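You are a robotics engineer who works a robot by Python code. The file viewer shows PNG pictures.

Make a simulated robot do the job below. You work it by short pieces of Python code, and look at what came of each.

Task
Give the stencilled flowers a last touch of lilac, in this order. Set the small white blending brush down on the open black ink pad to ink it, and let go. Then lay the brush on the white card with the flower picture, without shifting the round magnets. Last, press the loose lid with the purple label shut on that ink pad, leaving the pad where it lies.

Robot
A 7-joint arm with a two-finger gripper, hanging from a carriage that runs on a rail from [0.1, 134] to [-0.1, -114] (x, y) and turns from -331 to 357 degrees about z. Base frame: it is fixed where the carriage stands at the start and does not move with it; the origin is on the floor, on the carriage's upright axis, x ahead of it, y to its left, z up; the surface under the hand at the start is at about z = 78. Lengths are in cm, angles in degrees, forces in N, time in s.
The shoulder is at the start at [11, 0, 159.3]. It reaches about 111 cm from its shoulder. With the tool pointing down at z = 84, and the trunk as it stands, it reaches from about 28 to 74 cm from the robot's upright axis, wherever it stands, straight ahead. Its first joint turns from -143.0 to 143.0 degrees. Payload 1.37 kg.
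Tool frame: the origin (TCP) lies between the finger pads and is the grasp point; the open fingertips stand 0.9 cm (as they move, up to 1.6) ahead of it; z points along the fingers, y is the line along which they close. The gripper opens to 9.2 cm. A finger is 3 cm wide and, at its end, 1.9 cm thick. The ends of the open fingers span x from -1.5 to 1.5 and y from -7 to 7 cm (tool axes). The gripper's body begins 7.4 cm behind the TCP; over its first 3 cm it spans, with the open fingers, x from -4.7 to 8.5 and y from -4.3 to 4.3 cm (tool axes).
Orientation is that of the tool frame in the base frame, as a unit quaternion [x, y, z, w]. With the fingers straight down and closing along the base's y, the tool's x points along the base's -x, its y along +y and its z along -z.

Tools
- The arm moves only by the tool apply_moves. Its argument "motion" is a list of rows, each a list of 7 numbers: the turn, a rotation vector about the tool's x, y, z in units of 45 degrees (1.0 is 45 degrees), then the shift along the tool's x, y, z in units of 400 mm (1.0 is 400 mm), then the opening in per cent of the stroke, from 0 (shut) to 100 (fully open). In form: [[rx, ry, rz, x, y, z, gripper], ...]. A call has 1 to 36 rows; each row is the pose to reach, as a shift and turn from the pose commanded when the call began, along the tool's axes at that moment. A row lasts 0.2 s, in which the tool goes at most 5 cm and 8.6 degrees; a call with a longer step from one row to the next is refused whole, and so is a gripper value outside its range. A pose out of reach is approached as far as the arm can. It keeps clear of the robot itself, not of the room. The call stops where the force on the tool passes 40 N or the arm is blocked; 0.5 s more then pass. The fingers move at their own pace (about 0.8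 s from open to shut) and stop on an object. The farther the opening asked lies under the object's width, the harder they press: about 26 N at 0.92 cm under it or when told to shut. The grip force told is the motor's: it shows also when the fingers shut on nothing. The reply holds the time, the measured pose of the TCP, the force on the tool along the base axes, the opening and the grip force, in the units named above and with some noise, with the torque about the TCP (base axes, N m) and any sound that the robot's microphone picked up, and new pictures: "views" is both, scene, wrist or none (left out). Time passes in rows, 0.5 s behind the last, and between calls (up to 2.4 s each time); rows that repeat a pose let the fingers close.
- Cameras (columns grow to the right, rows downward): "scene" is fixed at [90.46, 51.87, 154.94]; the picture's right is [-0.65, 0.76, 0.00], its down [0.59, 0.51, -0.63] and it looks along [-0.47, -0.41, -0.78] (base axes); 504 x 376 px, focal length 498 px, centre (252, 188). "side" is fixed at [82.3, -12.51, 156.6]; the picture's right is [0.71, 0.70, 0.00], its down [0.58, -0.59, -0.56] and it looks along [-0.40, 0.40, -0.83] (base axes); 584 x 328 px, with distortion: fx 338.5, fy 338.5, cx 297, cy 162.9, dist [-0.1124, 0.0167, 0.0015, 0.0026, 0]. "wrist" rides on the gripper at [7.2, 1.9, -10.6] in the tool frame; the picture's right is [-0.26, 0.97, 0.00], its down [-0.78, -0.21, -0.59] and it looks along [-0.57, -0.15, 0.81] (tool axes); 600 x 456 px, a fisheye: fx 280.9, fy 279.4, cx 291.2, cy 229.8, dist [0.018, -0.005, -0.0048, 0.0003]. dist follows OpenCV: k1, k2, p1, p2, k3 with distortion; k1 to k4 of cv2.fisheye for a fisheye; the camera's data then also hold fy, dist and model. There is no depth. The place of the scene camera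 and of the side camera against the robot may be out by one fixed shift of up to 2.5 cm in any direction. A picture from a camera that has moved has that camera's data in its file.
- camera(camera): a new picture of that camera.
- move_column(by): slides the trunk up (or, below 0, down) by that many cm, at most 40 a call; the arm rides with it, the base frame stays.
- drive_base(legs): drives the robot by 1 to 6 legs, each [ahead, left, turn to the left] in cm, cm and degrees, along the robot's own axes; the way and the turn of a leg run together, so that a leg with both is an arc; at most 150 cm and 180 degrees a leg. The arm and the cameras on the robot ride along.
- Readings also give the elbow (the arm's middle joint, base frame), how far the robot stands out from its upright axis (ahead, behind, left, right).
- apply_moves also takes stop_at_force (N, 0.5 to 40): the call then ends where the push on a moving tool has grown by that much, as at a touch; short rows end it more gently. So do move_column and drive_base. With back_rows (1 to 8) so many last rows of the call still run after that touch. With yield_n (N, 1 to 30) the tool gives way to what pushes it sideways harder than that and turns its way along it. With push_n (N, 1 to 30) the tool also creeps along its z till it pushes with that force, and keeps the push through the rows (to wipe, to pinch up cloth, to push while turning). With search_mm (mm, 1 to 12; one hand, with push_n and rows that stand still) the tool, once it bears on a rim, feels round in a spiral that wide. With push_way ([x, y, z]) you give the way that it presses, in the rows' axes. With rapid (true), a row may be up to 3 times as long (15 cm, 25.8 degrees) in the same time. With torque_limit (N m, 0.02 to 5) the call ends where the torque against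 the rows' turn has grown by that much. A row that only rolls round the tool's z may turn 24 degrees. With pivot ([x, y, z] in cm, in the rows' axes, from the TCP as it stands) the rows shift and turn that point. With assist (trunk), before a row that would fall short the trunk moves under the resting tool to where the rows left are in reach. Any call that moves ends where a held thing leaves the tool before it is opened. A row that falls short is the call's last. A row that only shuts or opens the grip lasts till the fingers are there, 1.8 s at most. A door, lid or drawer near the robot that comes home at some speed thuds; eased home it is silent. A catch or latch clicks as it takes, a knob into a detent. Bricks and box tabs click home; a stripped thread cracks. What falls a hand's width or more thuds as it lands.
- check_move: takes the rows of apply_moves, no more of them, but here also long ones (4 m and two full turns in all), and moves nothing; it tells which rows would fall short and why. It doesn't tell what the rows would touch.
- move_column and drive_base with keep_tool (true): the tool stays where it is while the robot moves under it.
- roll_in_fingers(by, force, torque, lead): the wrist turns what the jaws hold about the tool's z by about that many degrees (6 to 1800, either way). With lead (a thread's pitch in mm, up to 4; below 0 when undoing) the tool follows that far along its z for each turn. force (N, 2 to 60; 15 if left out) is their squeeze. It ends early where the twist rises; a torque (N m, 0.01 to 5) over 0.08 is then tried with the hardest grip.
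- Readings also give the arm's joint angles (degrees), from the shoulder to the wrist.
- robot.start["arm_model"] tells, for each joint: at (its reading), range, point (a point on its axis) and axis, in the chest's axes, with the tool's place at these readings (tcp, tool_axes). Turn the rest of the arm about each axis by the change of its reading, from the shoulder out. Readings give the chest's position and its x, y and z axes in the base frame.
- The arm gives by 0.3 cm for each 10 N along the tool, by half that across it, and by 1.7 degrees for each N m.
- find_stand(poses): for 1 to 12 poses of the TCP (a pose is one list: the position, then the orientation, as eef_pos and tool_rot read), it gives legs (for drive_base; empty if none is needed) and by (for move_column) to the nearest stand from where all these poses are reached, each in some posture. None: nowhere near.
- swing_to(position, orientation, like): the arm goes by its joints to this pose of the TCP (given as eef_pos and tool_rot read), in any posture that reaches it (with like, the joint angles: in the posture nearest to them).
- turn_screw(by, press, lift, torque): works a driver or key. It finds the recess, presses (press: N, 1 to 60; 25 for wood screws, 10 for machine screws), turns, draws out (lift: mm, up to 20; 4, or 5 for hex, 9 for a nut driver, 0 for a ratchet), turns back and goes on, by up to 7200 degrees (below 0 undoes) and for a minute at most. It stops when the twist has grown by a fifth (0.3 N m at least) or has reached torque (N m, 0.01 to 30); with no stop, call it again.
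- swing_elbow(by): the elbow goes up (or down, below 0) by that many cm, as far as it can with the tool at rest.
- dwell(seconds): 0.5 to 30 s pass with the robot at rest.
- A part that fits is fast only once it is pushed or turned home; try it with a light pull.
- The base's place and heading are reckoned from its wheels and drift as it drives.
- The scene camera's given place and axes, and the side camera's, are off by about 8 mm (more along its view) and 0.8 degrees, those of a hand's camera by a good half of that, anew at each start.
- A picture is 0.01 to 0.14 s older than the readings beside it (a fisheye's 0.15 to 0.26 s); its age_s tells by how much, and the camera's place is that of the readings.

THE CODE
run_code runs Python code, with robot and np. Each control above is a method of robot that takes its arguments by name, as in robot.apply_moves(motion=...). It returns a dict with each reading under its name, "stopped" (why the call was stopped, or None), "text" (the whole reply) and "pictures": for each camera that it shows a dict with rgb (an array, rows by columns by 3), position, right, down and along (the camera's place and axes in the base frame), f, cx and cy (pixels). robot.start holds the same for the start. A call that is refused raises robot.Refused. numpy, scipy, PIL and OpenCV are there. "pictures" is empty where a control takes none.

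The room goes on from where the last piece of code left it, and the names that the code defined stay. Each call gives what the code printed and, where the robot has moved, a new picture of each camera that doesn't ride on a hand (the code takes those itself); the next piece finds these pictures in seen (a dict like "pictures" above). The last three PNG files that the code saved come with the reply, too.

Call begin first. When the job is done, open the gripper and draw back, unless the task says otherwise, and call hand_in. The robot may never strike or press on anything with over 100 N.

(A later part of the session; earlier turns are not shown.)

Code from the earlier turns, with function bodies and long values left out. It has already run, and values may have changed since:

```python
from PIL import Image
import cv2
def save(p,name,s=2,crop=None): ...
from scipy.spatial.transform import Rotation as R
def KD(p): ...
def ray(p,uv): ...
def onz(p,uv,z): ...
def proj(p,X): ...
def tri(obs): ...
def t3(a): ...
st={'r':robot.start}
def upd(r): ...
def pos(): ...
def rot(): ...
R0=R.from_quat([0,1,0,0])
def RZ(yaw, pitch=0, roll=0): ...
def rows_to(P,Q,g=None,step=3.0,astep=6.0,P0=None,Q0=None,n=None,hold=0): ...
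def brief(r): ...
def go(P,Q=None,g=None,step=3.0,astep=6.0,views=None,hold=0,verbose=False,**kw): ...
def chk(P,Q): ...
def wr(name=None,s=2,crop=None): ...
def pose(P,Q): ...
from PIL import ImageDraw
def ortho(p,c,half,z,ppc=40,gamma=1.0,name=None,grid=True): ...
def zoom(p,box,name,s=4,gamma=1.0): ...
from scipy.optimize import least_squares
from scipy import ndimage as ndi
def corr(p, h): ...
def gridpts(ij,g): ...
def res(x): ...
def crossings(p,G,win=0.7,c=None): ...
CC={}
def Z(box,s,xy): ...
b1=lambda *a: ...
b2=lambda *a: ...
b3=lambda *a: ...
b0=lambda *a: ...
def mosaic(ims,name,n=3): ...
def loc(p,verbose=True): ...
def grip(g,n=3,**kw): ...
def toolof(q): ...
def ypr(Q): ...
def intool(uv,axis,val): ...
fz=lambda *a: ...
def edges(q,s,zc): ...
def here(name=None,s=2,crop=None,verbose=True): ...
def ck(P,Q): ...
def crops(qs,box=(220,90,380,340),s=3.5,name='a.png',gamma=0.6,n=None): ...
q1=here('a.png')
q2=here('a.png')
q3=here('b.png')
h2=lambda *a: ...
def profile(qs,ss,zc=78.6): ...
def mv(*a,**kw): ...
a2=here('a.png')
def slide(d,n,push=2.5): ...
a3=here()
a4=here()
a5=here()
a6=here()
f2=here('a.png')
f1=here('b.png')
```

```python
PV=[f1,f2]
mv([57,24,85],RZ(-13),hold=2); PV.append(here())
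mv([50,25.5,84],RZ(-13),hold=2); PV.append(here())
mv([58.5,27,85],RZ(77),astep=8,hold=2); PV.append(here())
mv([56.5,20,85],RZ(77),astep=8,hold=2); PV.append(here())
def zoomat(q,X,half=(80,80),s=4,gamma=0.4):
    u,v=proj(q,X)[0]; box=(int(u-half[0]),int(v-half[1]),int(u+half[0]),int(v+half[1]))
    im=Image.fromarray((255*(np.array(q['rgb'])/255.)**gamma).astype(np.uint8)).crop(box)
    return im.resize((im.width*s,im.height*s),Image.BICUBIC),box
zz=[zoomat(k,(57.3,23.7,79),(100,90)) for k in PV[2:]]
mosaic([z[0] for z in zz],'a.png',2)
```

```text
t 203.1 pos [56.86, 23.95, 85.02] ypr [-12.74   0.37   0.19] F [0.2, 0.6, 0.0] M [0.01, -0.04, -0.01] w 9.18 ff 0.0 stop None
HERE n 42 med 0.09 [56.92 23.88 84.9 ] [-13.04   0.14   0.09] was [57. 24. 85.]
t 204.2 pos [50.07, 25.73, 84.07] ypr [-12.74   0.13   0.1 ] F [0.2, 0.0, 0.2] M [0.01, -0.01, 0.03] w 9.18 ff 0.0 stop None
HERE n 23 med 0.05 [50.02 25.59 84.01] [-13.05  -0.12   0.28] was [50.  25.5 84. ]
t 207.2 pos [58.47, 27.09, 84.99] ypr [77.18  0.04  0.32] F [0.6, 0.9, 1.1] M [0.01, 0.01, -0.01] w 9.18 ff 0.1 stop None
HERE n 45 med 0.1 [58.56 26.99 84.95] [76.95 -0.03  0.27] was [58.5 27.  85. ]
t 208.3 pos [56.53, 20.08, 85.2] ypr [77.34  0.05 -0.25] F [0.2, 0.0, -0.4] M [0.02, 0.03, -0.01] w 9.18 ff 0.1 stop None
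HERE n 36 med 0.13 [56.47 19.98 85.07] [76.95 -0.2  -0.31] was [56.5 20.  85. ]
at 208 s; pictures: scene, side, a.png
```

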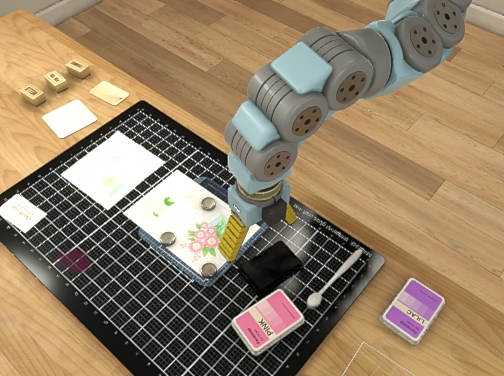

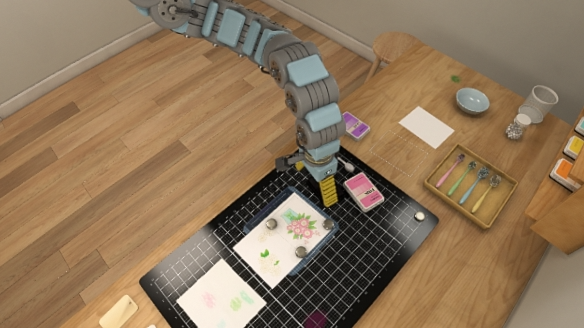

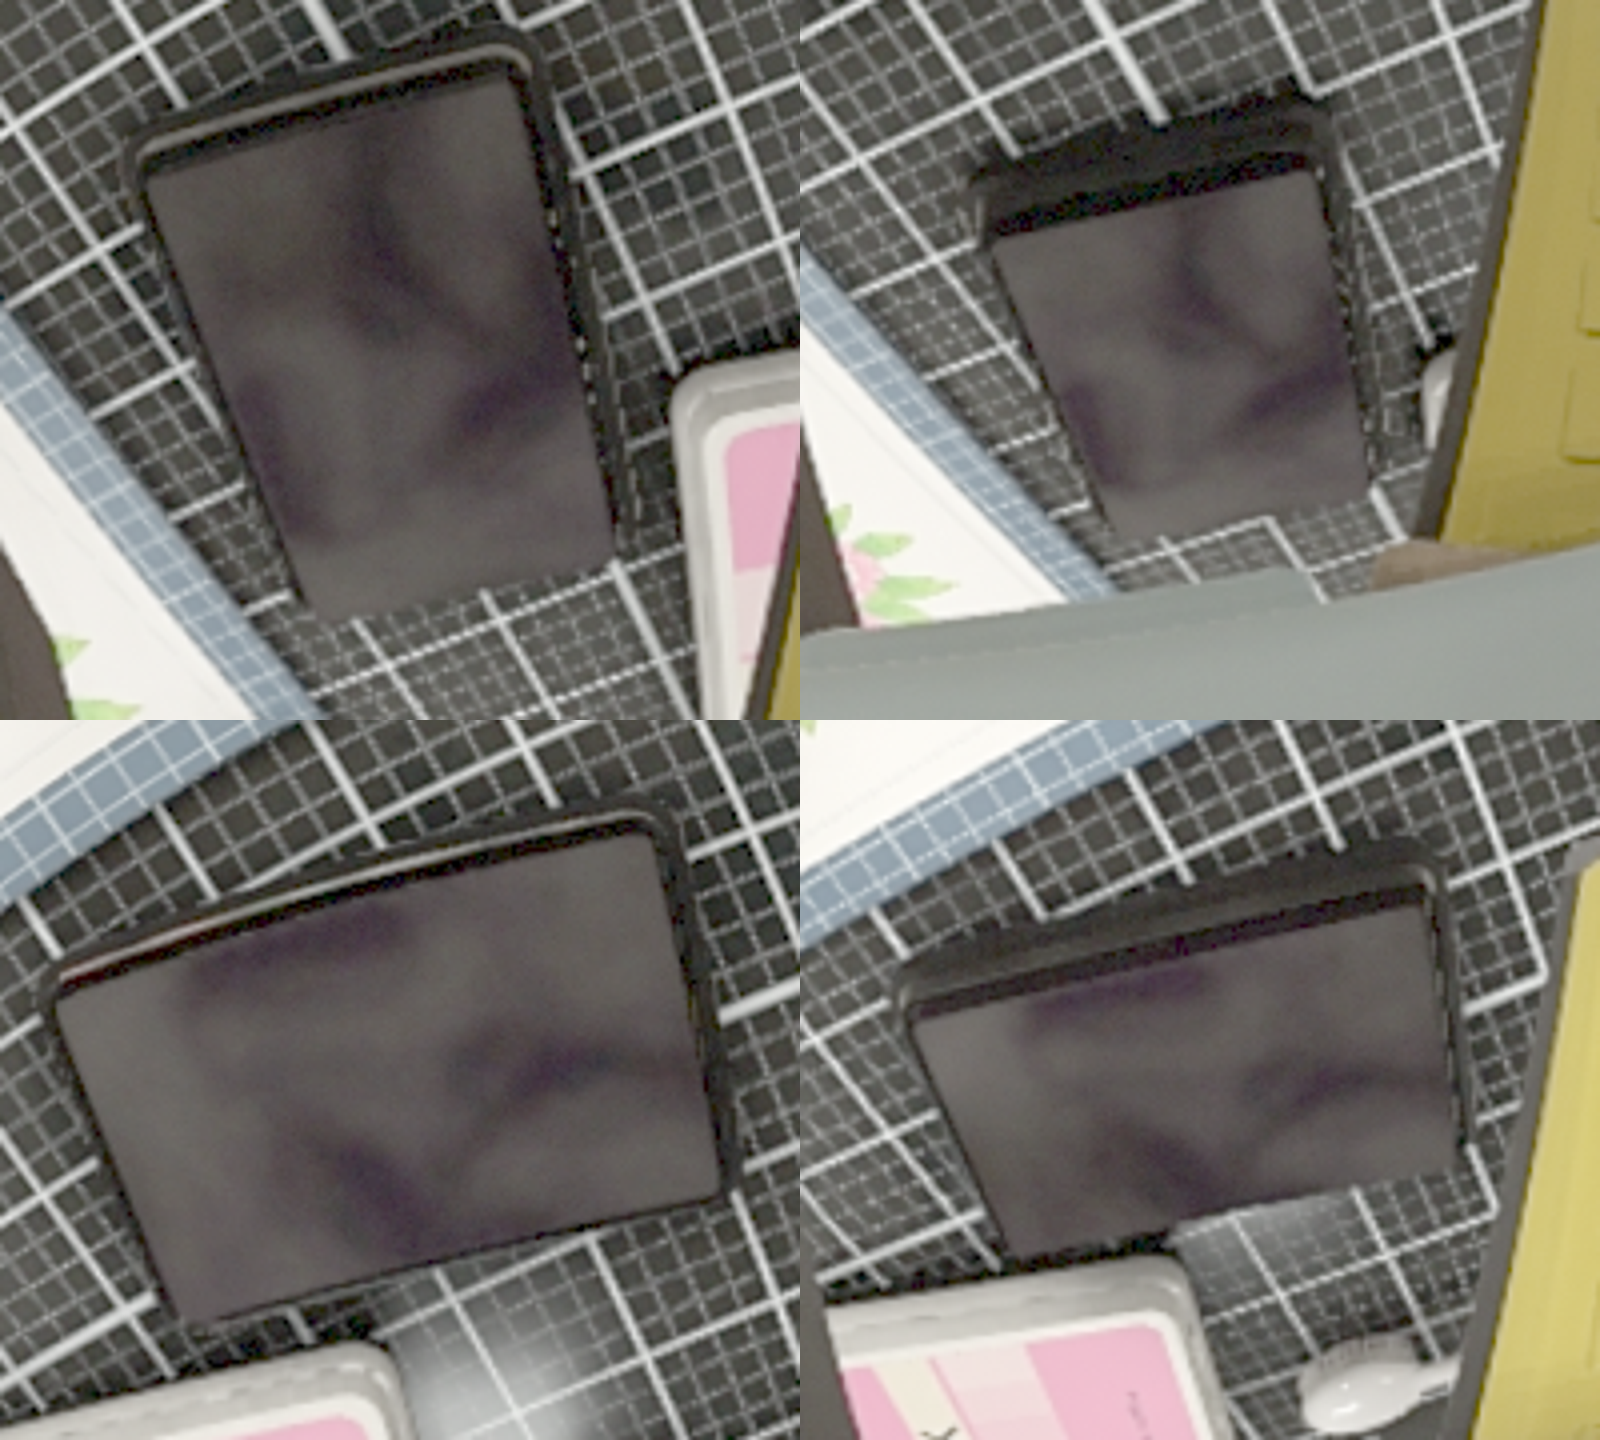

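```python
def frame(c,ang):
    a=np.radians(ang);return np.array(c[:2]),np.array([np.cos(a),np.sin(a)]),np.array([-np.sin(a),np.cos(a)])
def samp(q,X,ch=None):
    uv=proj(q,X.reshape(-1,3)).astype(np.float32); im=np.array(q['rgb'],np.float32)
    im=im.mean(2) if ch is None else ch(im)
    return cv2.remap(im,uv[:,0].reshape(X.shape[:-1]),uv[:,1].reshape(X.shape[:-1]),cv2.INTER_CUBIC)
def rect_edges(q,m,win=0.25,ch=None,cond=None,n=9,thr=4):
    cx,cy,ang,L,W,z=m; c,u,v=frame((cx,cy),ang); out=[]
    t=np.arange(-win,win+.001,0.02)
    for k,(nrm,tan,h,l) in enumerate([(u,v,L/2,W/2),(-u,v,L/2,W/2),(v,u,W/2,L/2),(-v,u,W/2,L/2)]):
        for s in np.linspace(-l+0.9,l-0.9,n):
            ss=s+np.linspace(-.2,.2,5)
            XY=c+nrm*(h+t[None,:,None])+tan*ss[:,None,None]; X=np.concatenate([XY,np.full(XY.shape[:2]+(1,),z)],2)
            pr=samp(q,X,ch).mean(0); g=-np.gradient(ndi.gaussian_filter1d(pr,1.0)); i=g.argmax()
            if i<3 or i>len(t)-4: continue
            inside=pr[:max(1,i-4)].mean(); outside=pr[i:i+8].min()
            if inside-outside<thr or (cond and not cond(inside,outside)): continue
            tt=t[i]+0.02*0.5*(g[i-1]-g[i+1])/(g[i-1]-2*g[i]+g[i+1])
            P=c+nrm*(h+tt)+tan*s; uv=proj(q,[*P,z])[0]
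            if 3<uv[0]<597 and 3<uv[1]<453: out.append((k,*uv))
    return out
def rect_fit(qs,m,fix=None,its=3,verbose=True,**kw):
    m=np.array(m,float);m0=m.copy()
    for it in range(its):
        E=[np.array(rect_edges(q,m,**kw)).reshape(-1,3) for q in qs]
        def f(x):
            c,u,v=frame(x[:2],x[2]);o=[]
            for q,e in zip(qs,E):
                if not len(e): continue
                P=onz(q,e[:,1:],x[5])[:,:2]-c;k=e[:,0].astype(int)
                nr=np.array([u,-u,v,-v])[k];h=np.array([x[3],x[3],x[4],x[4]])[k]/2
                o.append(((P*nr).sum(1)-h)/0.02)
            if fix: o.append((x[fix]-m0[fix])*1e4)
            return np.concatenate(o)
        s=least_squares(f,m,loss='cauchy',f_scale=1.0);m=s.x
    if verbose: print(m.round(3).tolist(),'n',[len(e) for e in E],'mad',(np.median(abs(f(m)))*0.02).round(3))
    return m
cond=lambda i,o: i<45
mp0=rect_fit([CC[k] for k in ['c7','c0','c1','c2','c3','c4','c5','c6']],[57.75,24.23,-15.1,8.65,5.6,79.6],cond=cond)
mp1=rect_fit([q1,q2,q3],[57.37,23.7,-12.6,*mp0[3:]],cond=cond,fix=[3,4,5])
mp=rect_fit(PV,[57.37,23.7,-12.6,*mp0[3:]],cond=cond)
def orthoF(q,c,ang,half,z,ppc=60,gamma=0.4,rects=()):
    c,u,v=frame(c,ang);a=np.arange(-half[0],half[0],1/ppc);b=np.arange(-half[1],half[1],1/ppc)
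    XY=c+a[:,None,None]*u+b[None,:,None]*v;X=np.concatenate([XY,np.full(XY.shape[:2]+(1,),z)],2)
    uv=proj(q,X.reshape(-1,3)).astype(np.float32).reshape(len(a),len(b),2)
    im=cv2.remap(np.array(q['rgb'],np.uint8),uv[...,0],uv[...,1],cv2.INTER_CUBIC);I=Image.fromarray((255*(im/255.)**gamma).astype(np.uint8));d=ImageDraw.Draw(I)
    for x in np.arange(-int(half[0]),half[0],1):
        for y in np.arange(-int(half[1]),half[1],1):
            px,py=(y+half[1])*ppc,(x+half[0])*ppc;d.ellipse([px-1,py-1,px+1,py+1],fill=(255,0,0))
    for L,W in rects: d.rectangle([(half[1]-W/2)*ppc,(half[0]-L/2)*ppc,(half[1]+W/2)*ppc,(half[0]+L/2)*ppc],outline=(0,255,0))
    return I
mosaic([orthoF(k,mp[:2],mp[2],(6,4.5),78.0) for k in PV[2:]]+[orthoF(k,mp[:2],mp[2],(6,4.5),79.0) for k in PV[2:]],'a.png',4)
```

```text
[57.752, 24.152, -14.871, 8.629, 5.505, 79.529] n [33, 34, 34, 36, 36, 34, 31, 36] mad 0.009
[57.363, 23.591, -12.112, 8.629, 5.505, 79.529] n [28, 21, 24] mad 0.023
[57.357, 23.599, -12.575, 8.6, 5.493, 79.581] n [22, 33, 28, 26, 36, 30] mad 0.01
at 208 s; pictures: none, as the robot has not moved
```

View /workdir/runs/start0/a.png

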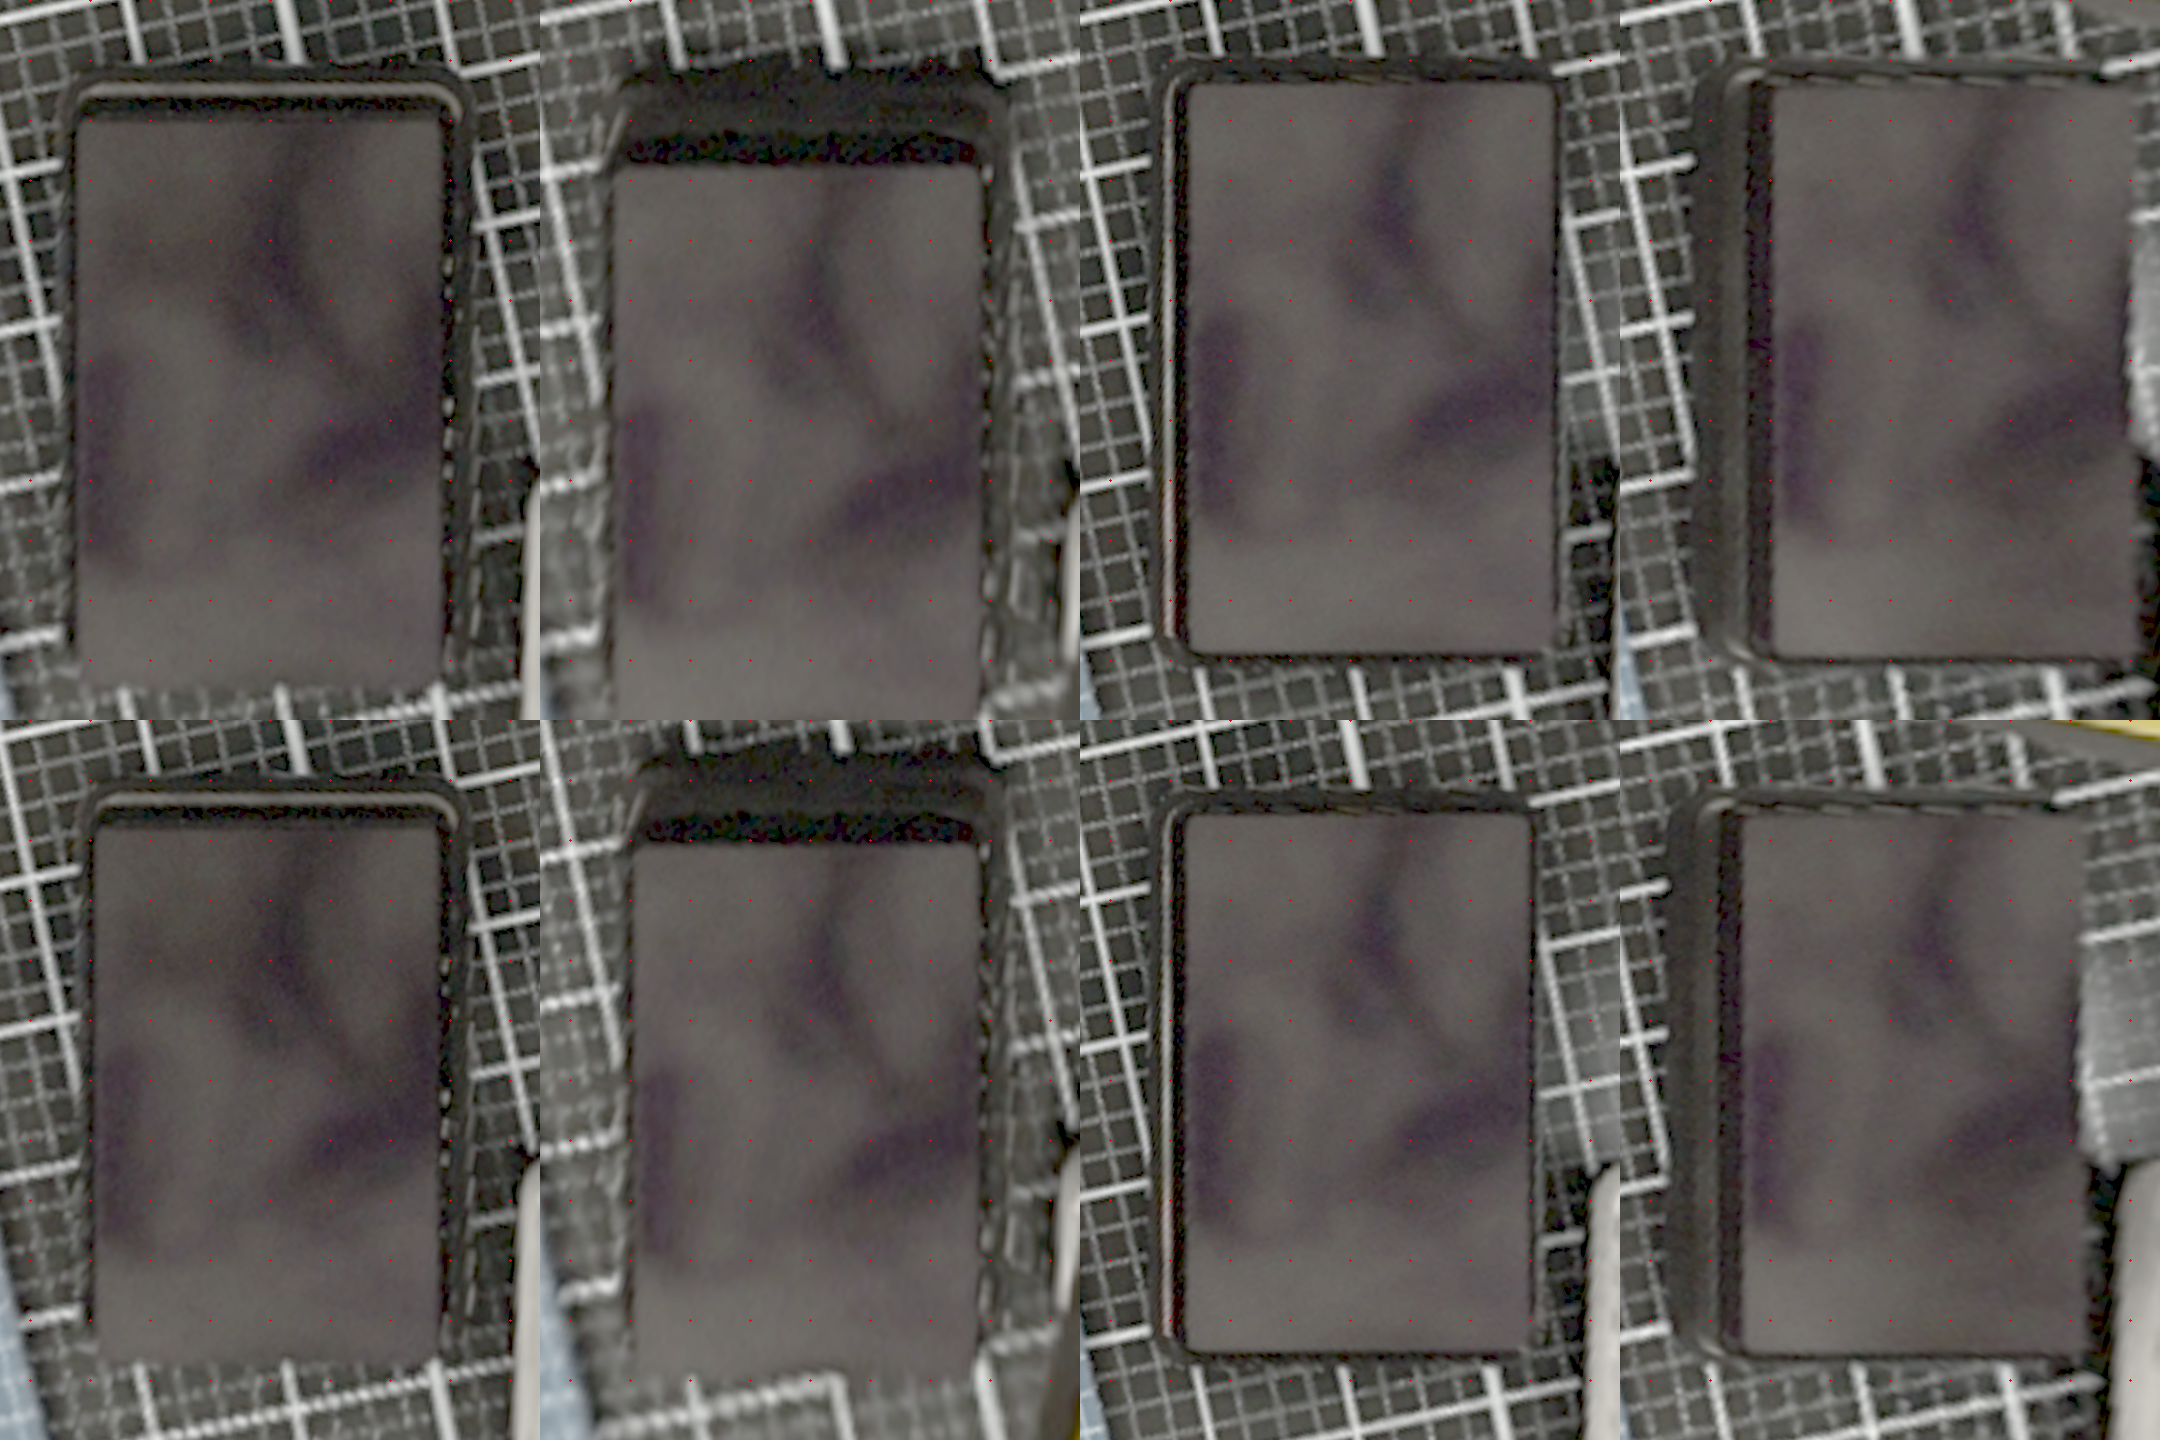

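```python
T=tri([(f1,h2(580,19)),(f2,h2(787,356))]);Hd=tri([(f1,h2(664,410)),(f2,h2(449,443))]);print(T,Hd)
tail=T[0][:2];bd=tail-Hd[0][:2];print(np.linalg.norm(bd));bd/=np.linalg.norm(bd);tip=tail-14.93*bd;bn=np.array([-bd[1],bd[0]])
yb=np.degrees(np.arctan2(-bd[1],-bd[0]));SG=10.7;gp4=tip+SG*bd;print(gp4,yb)
mv([*gp4,86],RZ(yb),astep=8,g=33,hold=1); here()
mv([*gp4,81.8],RZ(yb),step=0.8,hold=1); a2=here()
crops([a2],box=(200,60,400,340),s=3)
```

```text
(array([44.21, 33.41, 78.57]), [array([-0., -0.]), array([-0.,  0.])]) (array([57.69, 33.  , 79.31]), [array([-0.3, -0.6]), array([-0.4,  0.4])])
13.483869670022228
[48.44 33.28] -1.7276988147940218
t 210.7 pos [48.41, 33.32, 85.96] ypr [-1.72  0.22 -0.35] F [0.3, 0.4, -0.2] M [0.01, -0.02, 0.0] w 3.11 ff 2.8 stop None
HERE n 12 med 0.1 [48.5  33.19 85.92] [-1.2   0.11 -0.63] was [48.44 33.28 86.  ]
t 212.5 pos [48.19, 33.52, 81.94] ypr [-2.18  0.35  0.45] F [-0.4, -0.6, -0.7] M [-0.01, -0.01, 0.0] w 3.11 ff 2.3 stop None
few crossings 7
cam-based [48.24 33.54 81.8 ] [-2.3   0.29  0.29]
at 213 s; pictures: scene, side, a.png
```

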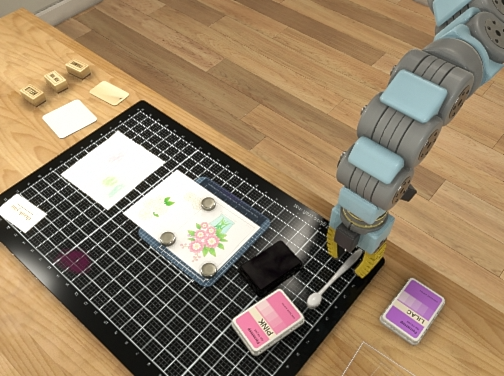

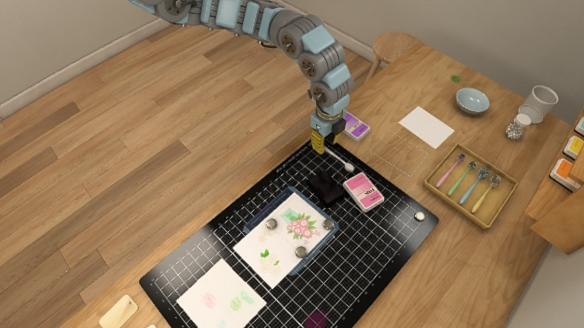

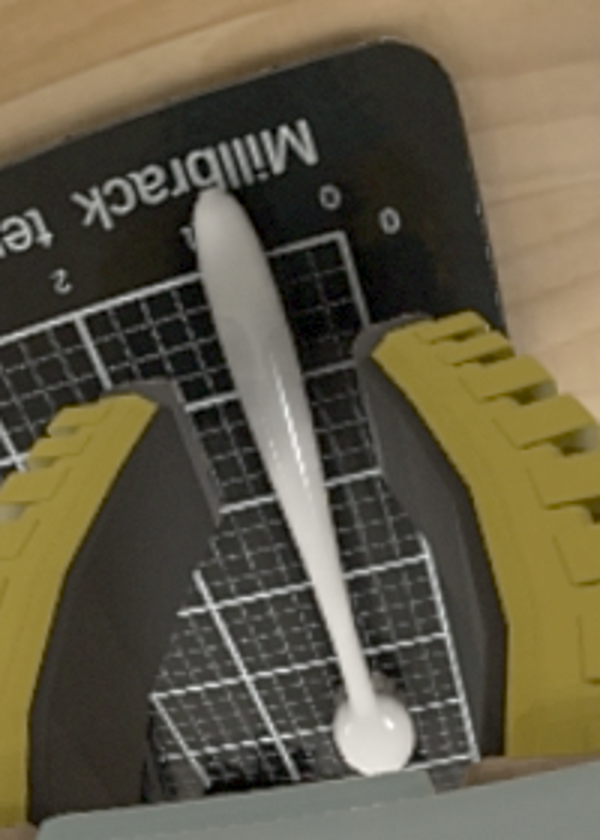

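```python
st['P']=np.array([48.22,33.5,81.82]);st['Q']=RZ(-2.25,-0.3,0)*R.identity()
st['Q']=R.from_euler('ZYX',[-2.25,0.3,0.35],degrees=True)*R0
mv([*gp4,80.6],RZ(yb),step=0.3,g=24,hold=1)
mv([*gp4,80.35],RZ(yb),step=0.1,g=18,hold=2)
mv([*gp4,79.7],RZ(yb),step=0.08,stop_at_force=3)
a3=here()
r=upd(robot.apply_moves(motion=[[0,0,0,0,0,0,g] for g in (13.,9.,5.,5.,5.)]));brief(r);st['g']=5
a4=here()
mv(st['P']+[0,0,1.0],step=0.25,hold=3)
a5=here()
crops([a3,a4,a5],box=(220,90,380,340),s=3.5)
```

```text
t 213.8 pos [48.5, 33.15, 80.57] ypr [-1.49  0.    0.  ] F [0.0, -1.3, -0.5] M [0.02, 0.0, 0.02] w 2.31 ff 2.9 stop None
t 215.2 pos [48.46, 33.22, 80.42] ypr [-1.49  0.    0.  ] F [0.0, -0.1, -0.3] M [-0.04, 0.03, -0.02] w 1.74 ff 3.7 stop None
t 216.9 pos [48.45, 33.24, 79.94] ypr [-1.49  0.    0.  ] F [0.7, -0.1, 0.6] M [-0.02, -0.03, -0.01] w 1.74 ff 2.9 stop stopped in row 6: the force on the tool changed by as much as was asked; the commanded pose now lies on the row's line, as far along as the tool got
HERE n 10 med 0.13 [48.5  33.18 80.05] [-1.87 -0.03 -0.02] was [48.45 33.24 79.94]
t 217.8 pos [48.46, 33.25, 79.94] ypr [-1.49  0.    0.  ] F [0.3, -0.5, -0.1] M [-0.01, 0.0, -0.03] w 1.27 ff 3.0 stop stopped in row 1: the held thing left the tool; the commanded pose is now the measured one
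HERE n 10 med 0.07 [48.49 33.17 80.03] [-1.78 -0.12 -0.01] was [48.5  33.18 80.05]
t 219.2 pos [48.41, 33.3, 81.07] ypr [-1.49  0.    0.  ] F [0.1, -0.3, 0.3] M [-0.01, 0.01, 0.03] w 0.83 ff 10.4 stop None
few crossings 8
cam-based [48.42 33.11 80.98] [-1.82  0.05 -0.08]
at 219 s; pictures: scene, side, a.png
```

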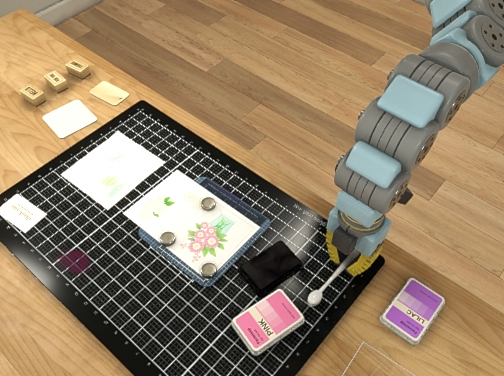

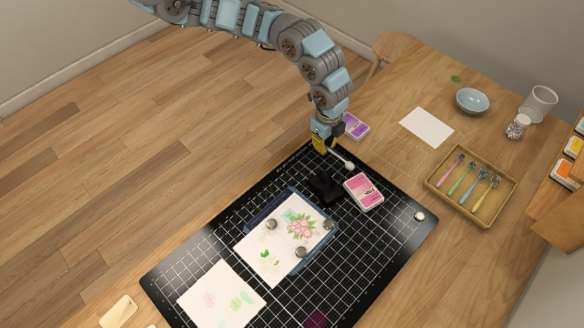

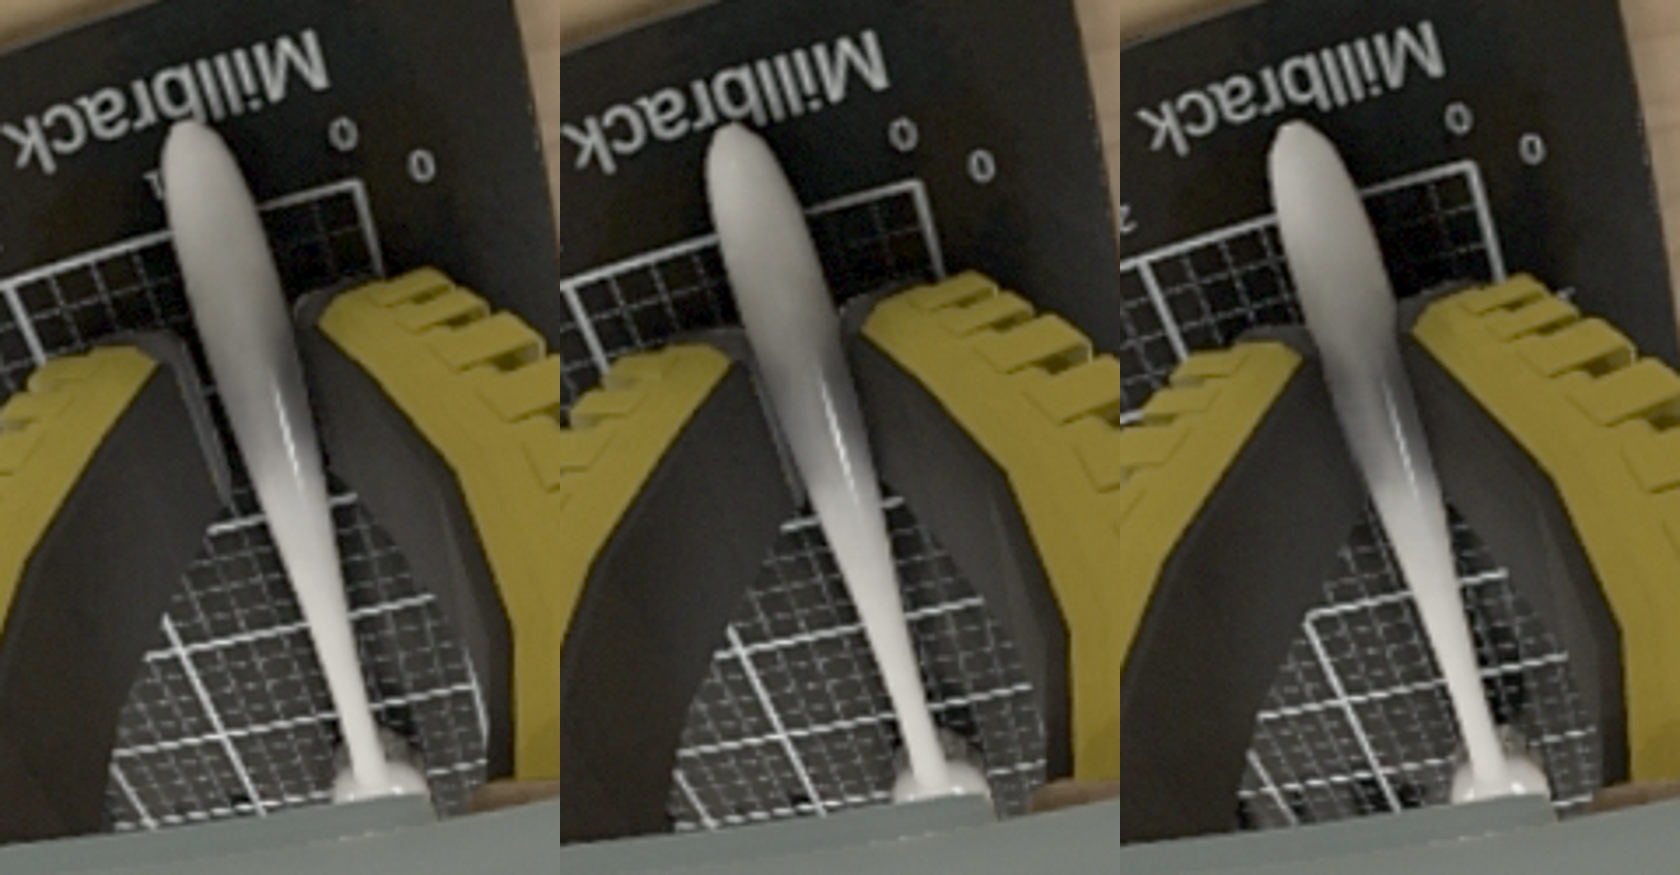

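```python
r=upd(robot.dwell(seconds=3));brief(r);a6=here()
mv([*gp4,83.5],RZ(yb),step=0.5,hold=1);a7=here()
crops([a5,a6,a7],box=(220,90,380,340),s=3.5)
```

```text
t 222.2 pos [48.41, 33.3, 81.07] ypr [-1.49  0.    0.  ] F [0.4, 0.7, 0.9] M [-0.01, -0.02, -0.02] w 0.83 ff 10.0 stop None
few crossings 7
cam-based [48.43 33.11 80.98] [-1.83  0.04 -0.08]
t 223.6 pos [48.39, 33.34, 83.5] ypr [-1.49 -0.11  0.  ] F [0.5, -0.9, -0.7] M [0.01, 0.03, 0.04] w 0.83 ff 10.4 stop None
few crossings 8
cam-based [48.56 33.27 83.6 ] [-1.68 -0.18  0.03]
at 224 s; pictures: scene, side, a.png
```

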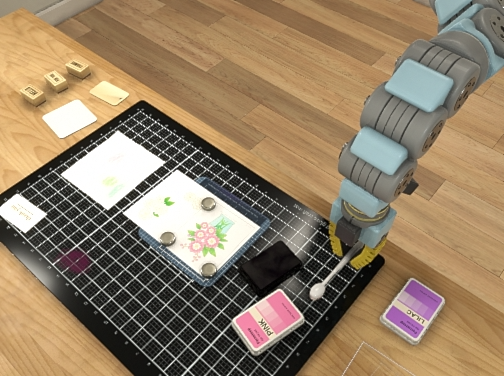

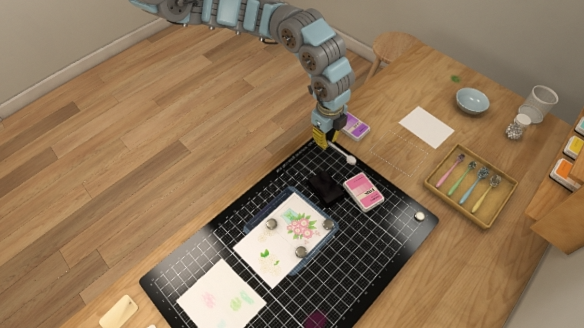

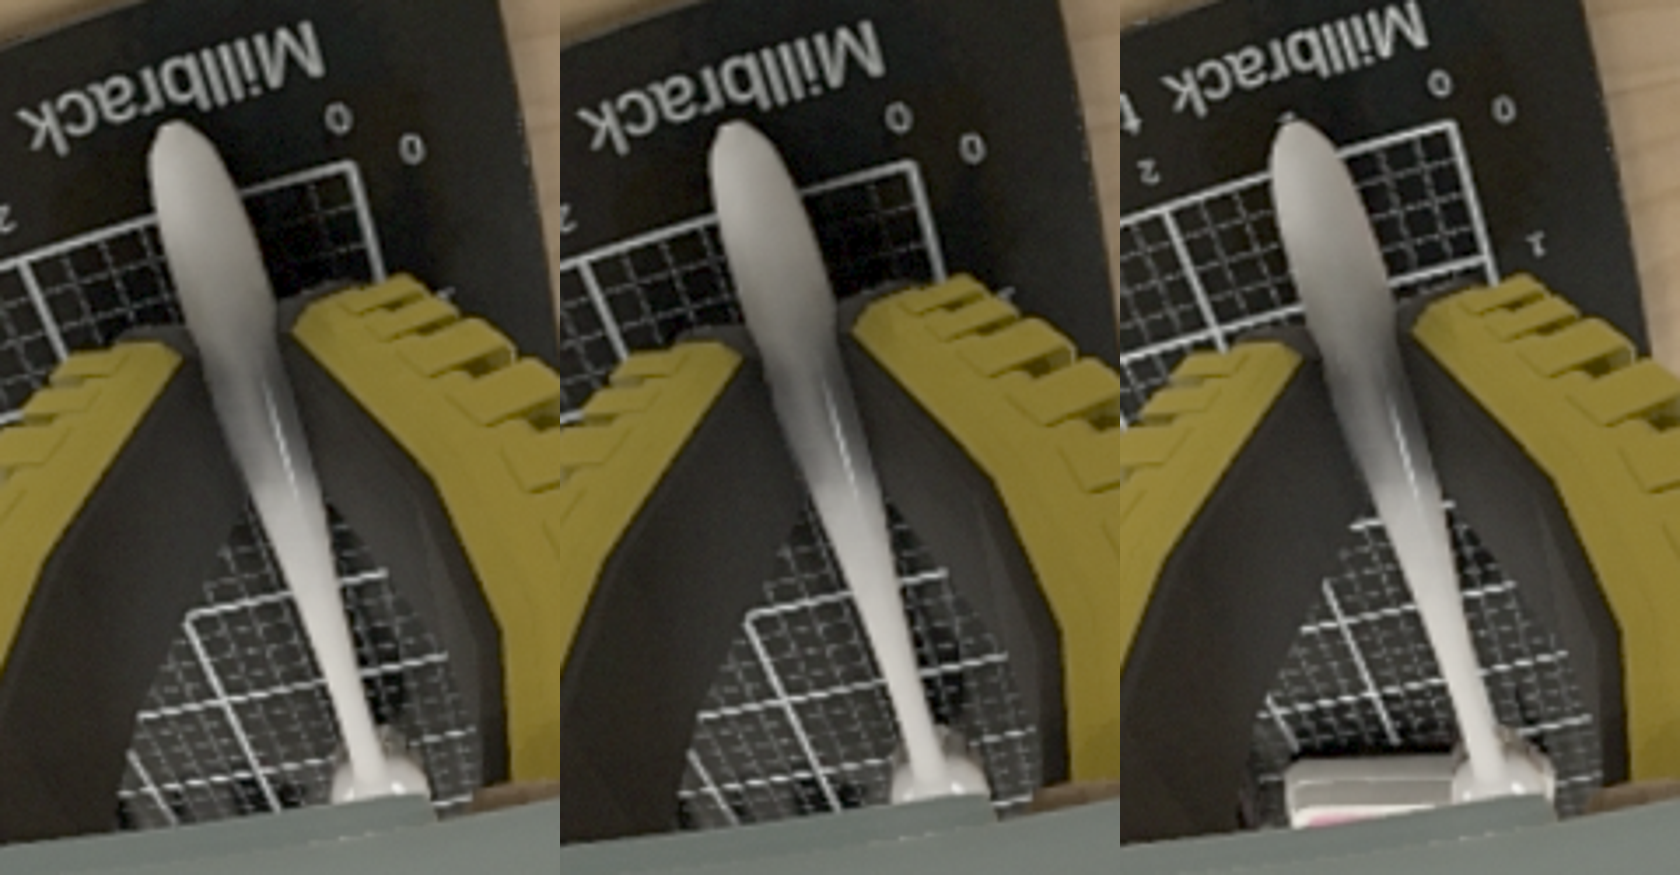

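```python
pc,pu,pv=frame(mp[:2],mp[2]); tp=pc-6.1*pu; ya=mp[2]
mv([*gp4,84],RZ(yb))
mv([*tp,84],RZ(ya,-2),step=1.0,astep=2,hold=1); here()
mv([*tp,82.2],RZ(ya,-2),step=0.4,hold=1); a1=here()
mv([*tp,81.33],RZ(ya,-2),step=0.08,stop_at_force=2.0); a2=here()
crops([a1,a2],box=(220,90,380,340),s=3.5,gamma=0.45)
```

```text
t 224.1 pos [48.36, 33.45, 84.0] ypr [-1.49 -0.11  0.  ] F [-0.4, 0.4, -1.4] M [0.01, 0.04, -0.04] w 0.83 ff 10.2 stop None
t 226.3 pos [51.43, 24.9, 84.16] ypr [-12.4   -1.52  -0.18] F [0.5, -0.1, 0.1] M [-0.02, 0.03, -0.03] w 0.83 ff 10.2 stop None
HERE n 23 med 0.07 [51.31 25.27 83.99] [-12.24  -1.79  -0.11] was [51.4  24.93 84.  ]
t 227.6 pos [51.51, 24.77, 82.38] ypr [-12.75  -1.81   0.32] F [-0.2, -0.4, 0.2] M [-0.03, 0.0, 0.04] w 0.83 ff 10.2 stop None
HERE n 23 med 0.07 [51.53 24.64 82.37] [-13.02  -1.96   0.25] was [51.4  24.93 82.2 ]
t 230.6 pos [51.38, 24.83, 81.21] ypr [-12.17  -2.3    0.02] F [0.4, 0.9, 0.7] M [0.0, -0.03, -0.03] w 0.83 ff 10.3 stop None
HERE n 19 med 0.08 [51.46 24.83 81.24] [-12.47  -2.29  -0.05] was [51.4  24.93 81.33]
at 231 s; pictures: scene, side, a.png
```

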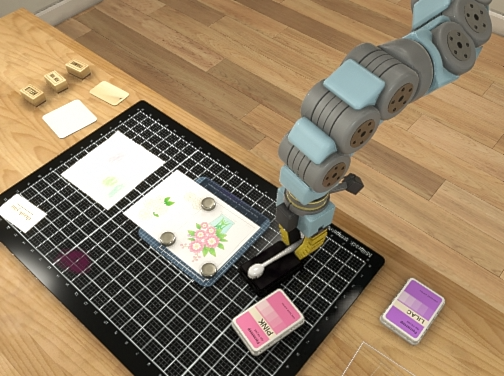

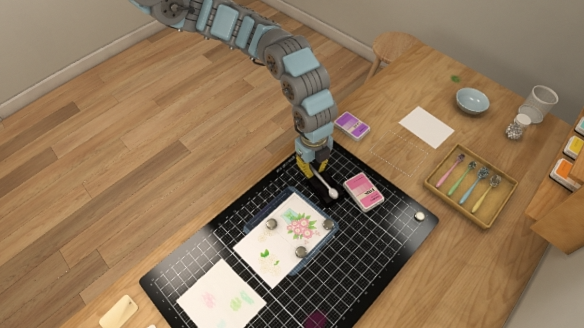

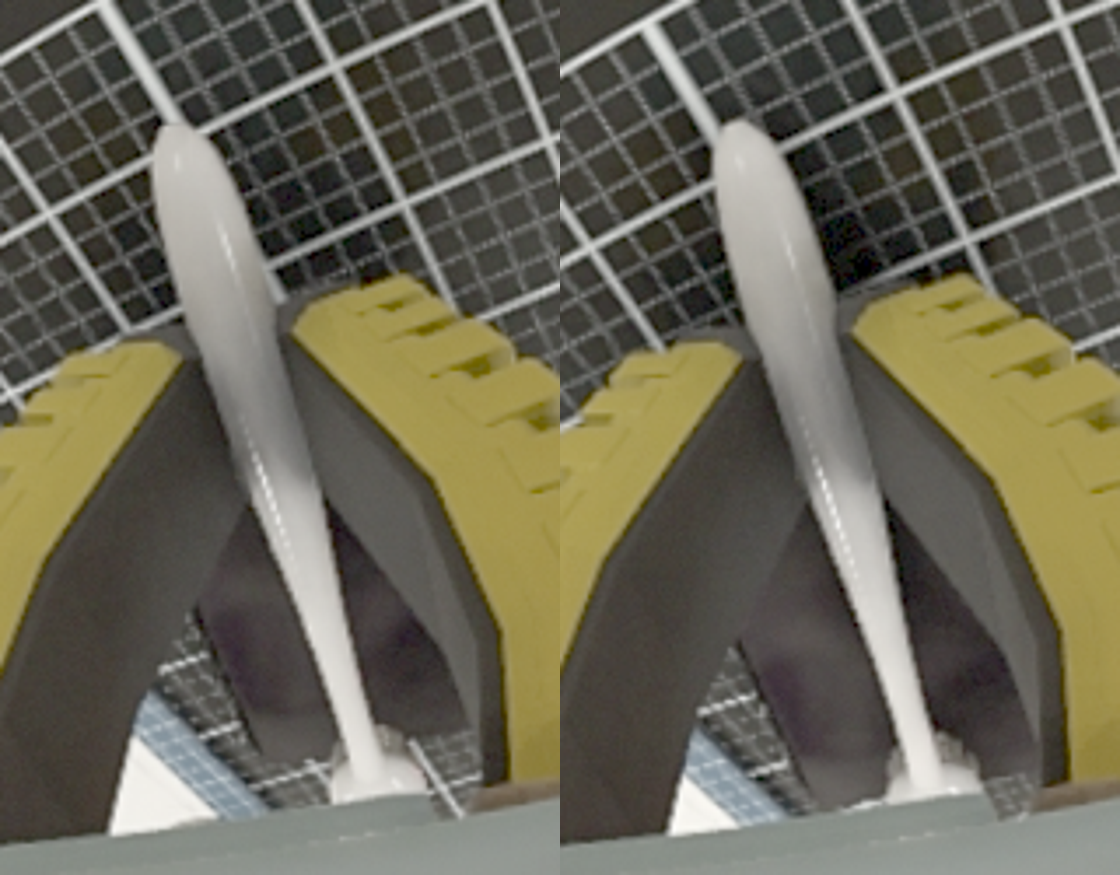

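```python
r=upd(robot.apply_moves(motion=[[0,0,0,0,0,-0.08/40,g] for g in (9.,13.,17.,21.,25.,25.)]));brief(r);st['g']=25
a3=here()
Prel=st['P'].copy()
mv(Prel+[0,0,1.2],step=0.25)
mv(Prel+[0,0,4.2],step=1,g=33,hold=3)
a4=here()
r=upd(robot.dwell(seconds=1.5)); a5=here()
crops([a3,a4,a5],box=(220,60,380,340),s=3.5,gamma=0.45)
```

```text
t 232.2 pos [51.35, 24.83, 81.26] ypr [-12.29  -2.19   0.01] F [0.3, -0.2, -0.2] M [0.04, -0.01, -0.02] w 2.41 ff 2.6 stop None
HERE n 18 med 0.06 [51.42 24.83 81.21] [-12.5   -2.31  -0.05] was [51.46 24.83 81.24]
t 233.7 pos [51.48, 24.96, 82.41] ypr [-12.17  -2.19   0.  ] F [1.0, 0.4, 0.3] M [-0.01, 0.01, -0.02] w 2.41 ff 3.1 stop None
t 235.1 pos [51.54, 24.98, 85.49] ypr [-12.17  -2.19   0.  ] F [-1.1, -0.2, -0.2] M [-0.01, 0.01, -0.02] w 3.12 ff 3.0 stop None
HERE n 24 med 0.07 [51.44 24.89 85.41] [-12.49  -2.33  -0.03] was [51.42 24.83 85.41]
HERE n 24 med 0.08 [51.43 24.9  85.42] [-12.5   -2.32  -0.03] was [51.44 24.89 85.41]
at 237 s; pictures: scene, side, a.png
```

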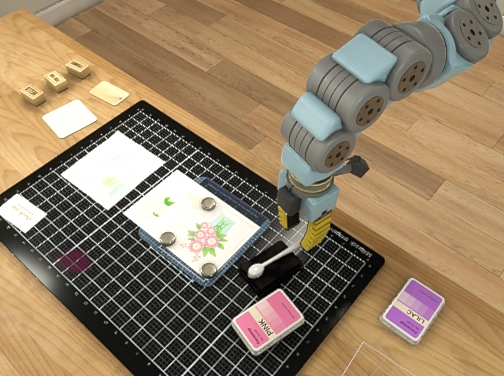

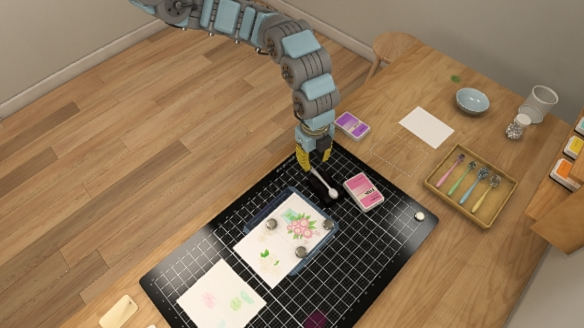

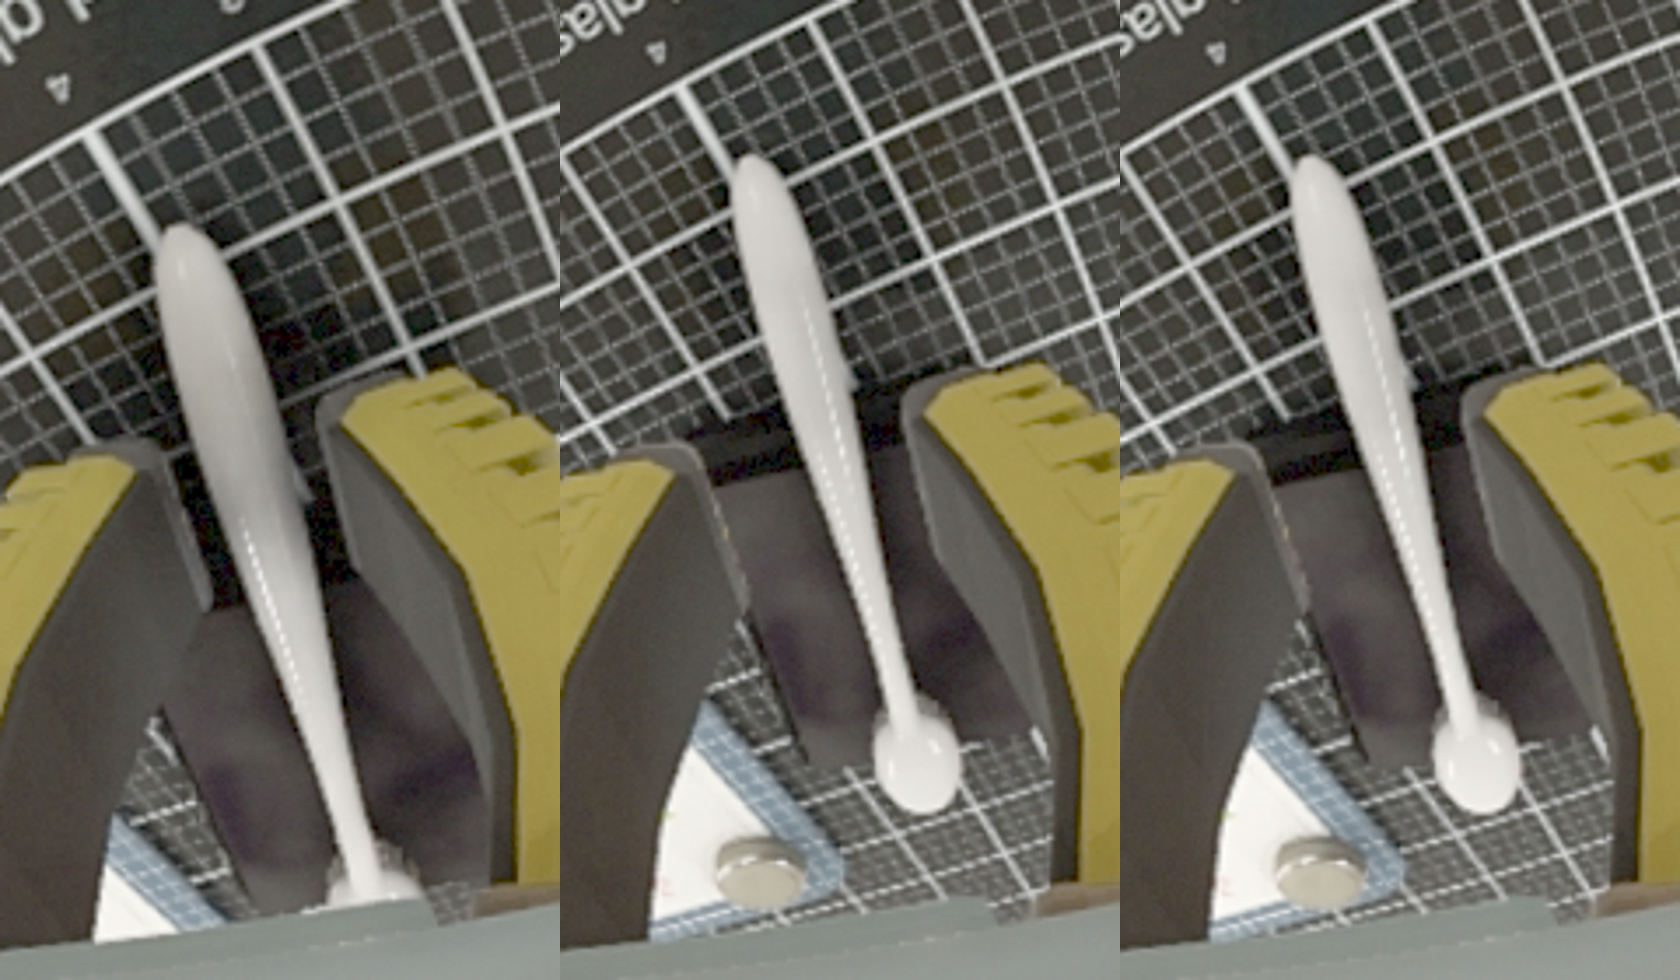

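```python
Qr=RZ(-12.5,-2.3)
mv([51.40,24.86,82.8],Qr,step=0.7,g=25,hold=1); a6=here()
mv([51.40,24.86,81.15],Qr,step=0.15,stop_at_force=2.0); a7=here()
crops([a3,a6,a7],box=(220,60,380,340),s=3.5,gamma=0.45)
```

```text
t 237.9 pos [51.44, 24.87, 82.92] ypr [-12.29  -2.2   -0.11] F [0.6, -0.1, 0.1] M [0.0, 0.04, -0.01] w 2.42 ff 3.3 stop None
HERE n 21 med 0.07 [51.39 24.73 82.83] [-12.54  -2.26  -0.14] was [51.4  24.86 82.8 ]
t 240.6 pos [51.33, 25.06, 81.17] ypr [-12.29  -2.2   -0.11] F [0.1, 0.4, 0.1] M [0.0, 0.04, -0.03] w 2.42 ff 3.1 stop None
HERE n 17 med 0.07 [51.3  24.94 81.22] [-12.5   -2.24  -0.06] was [51.4  24.86 81.15]
at 241 s; pictures: scene, side, a.png
```

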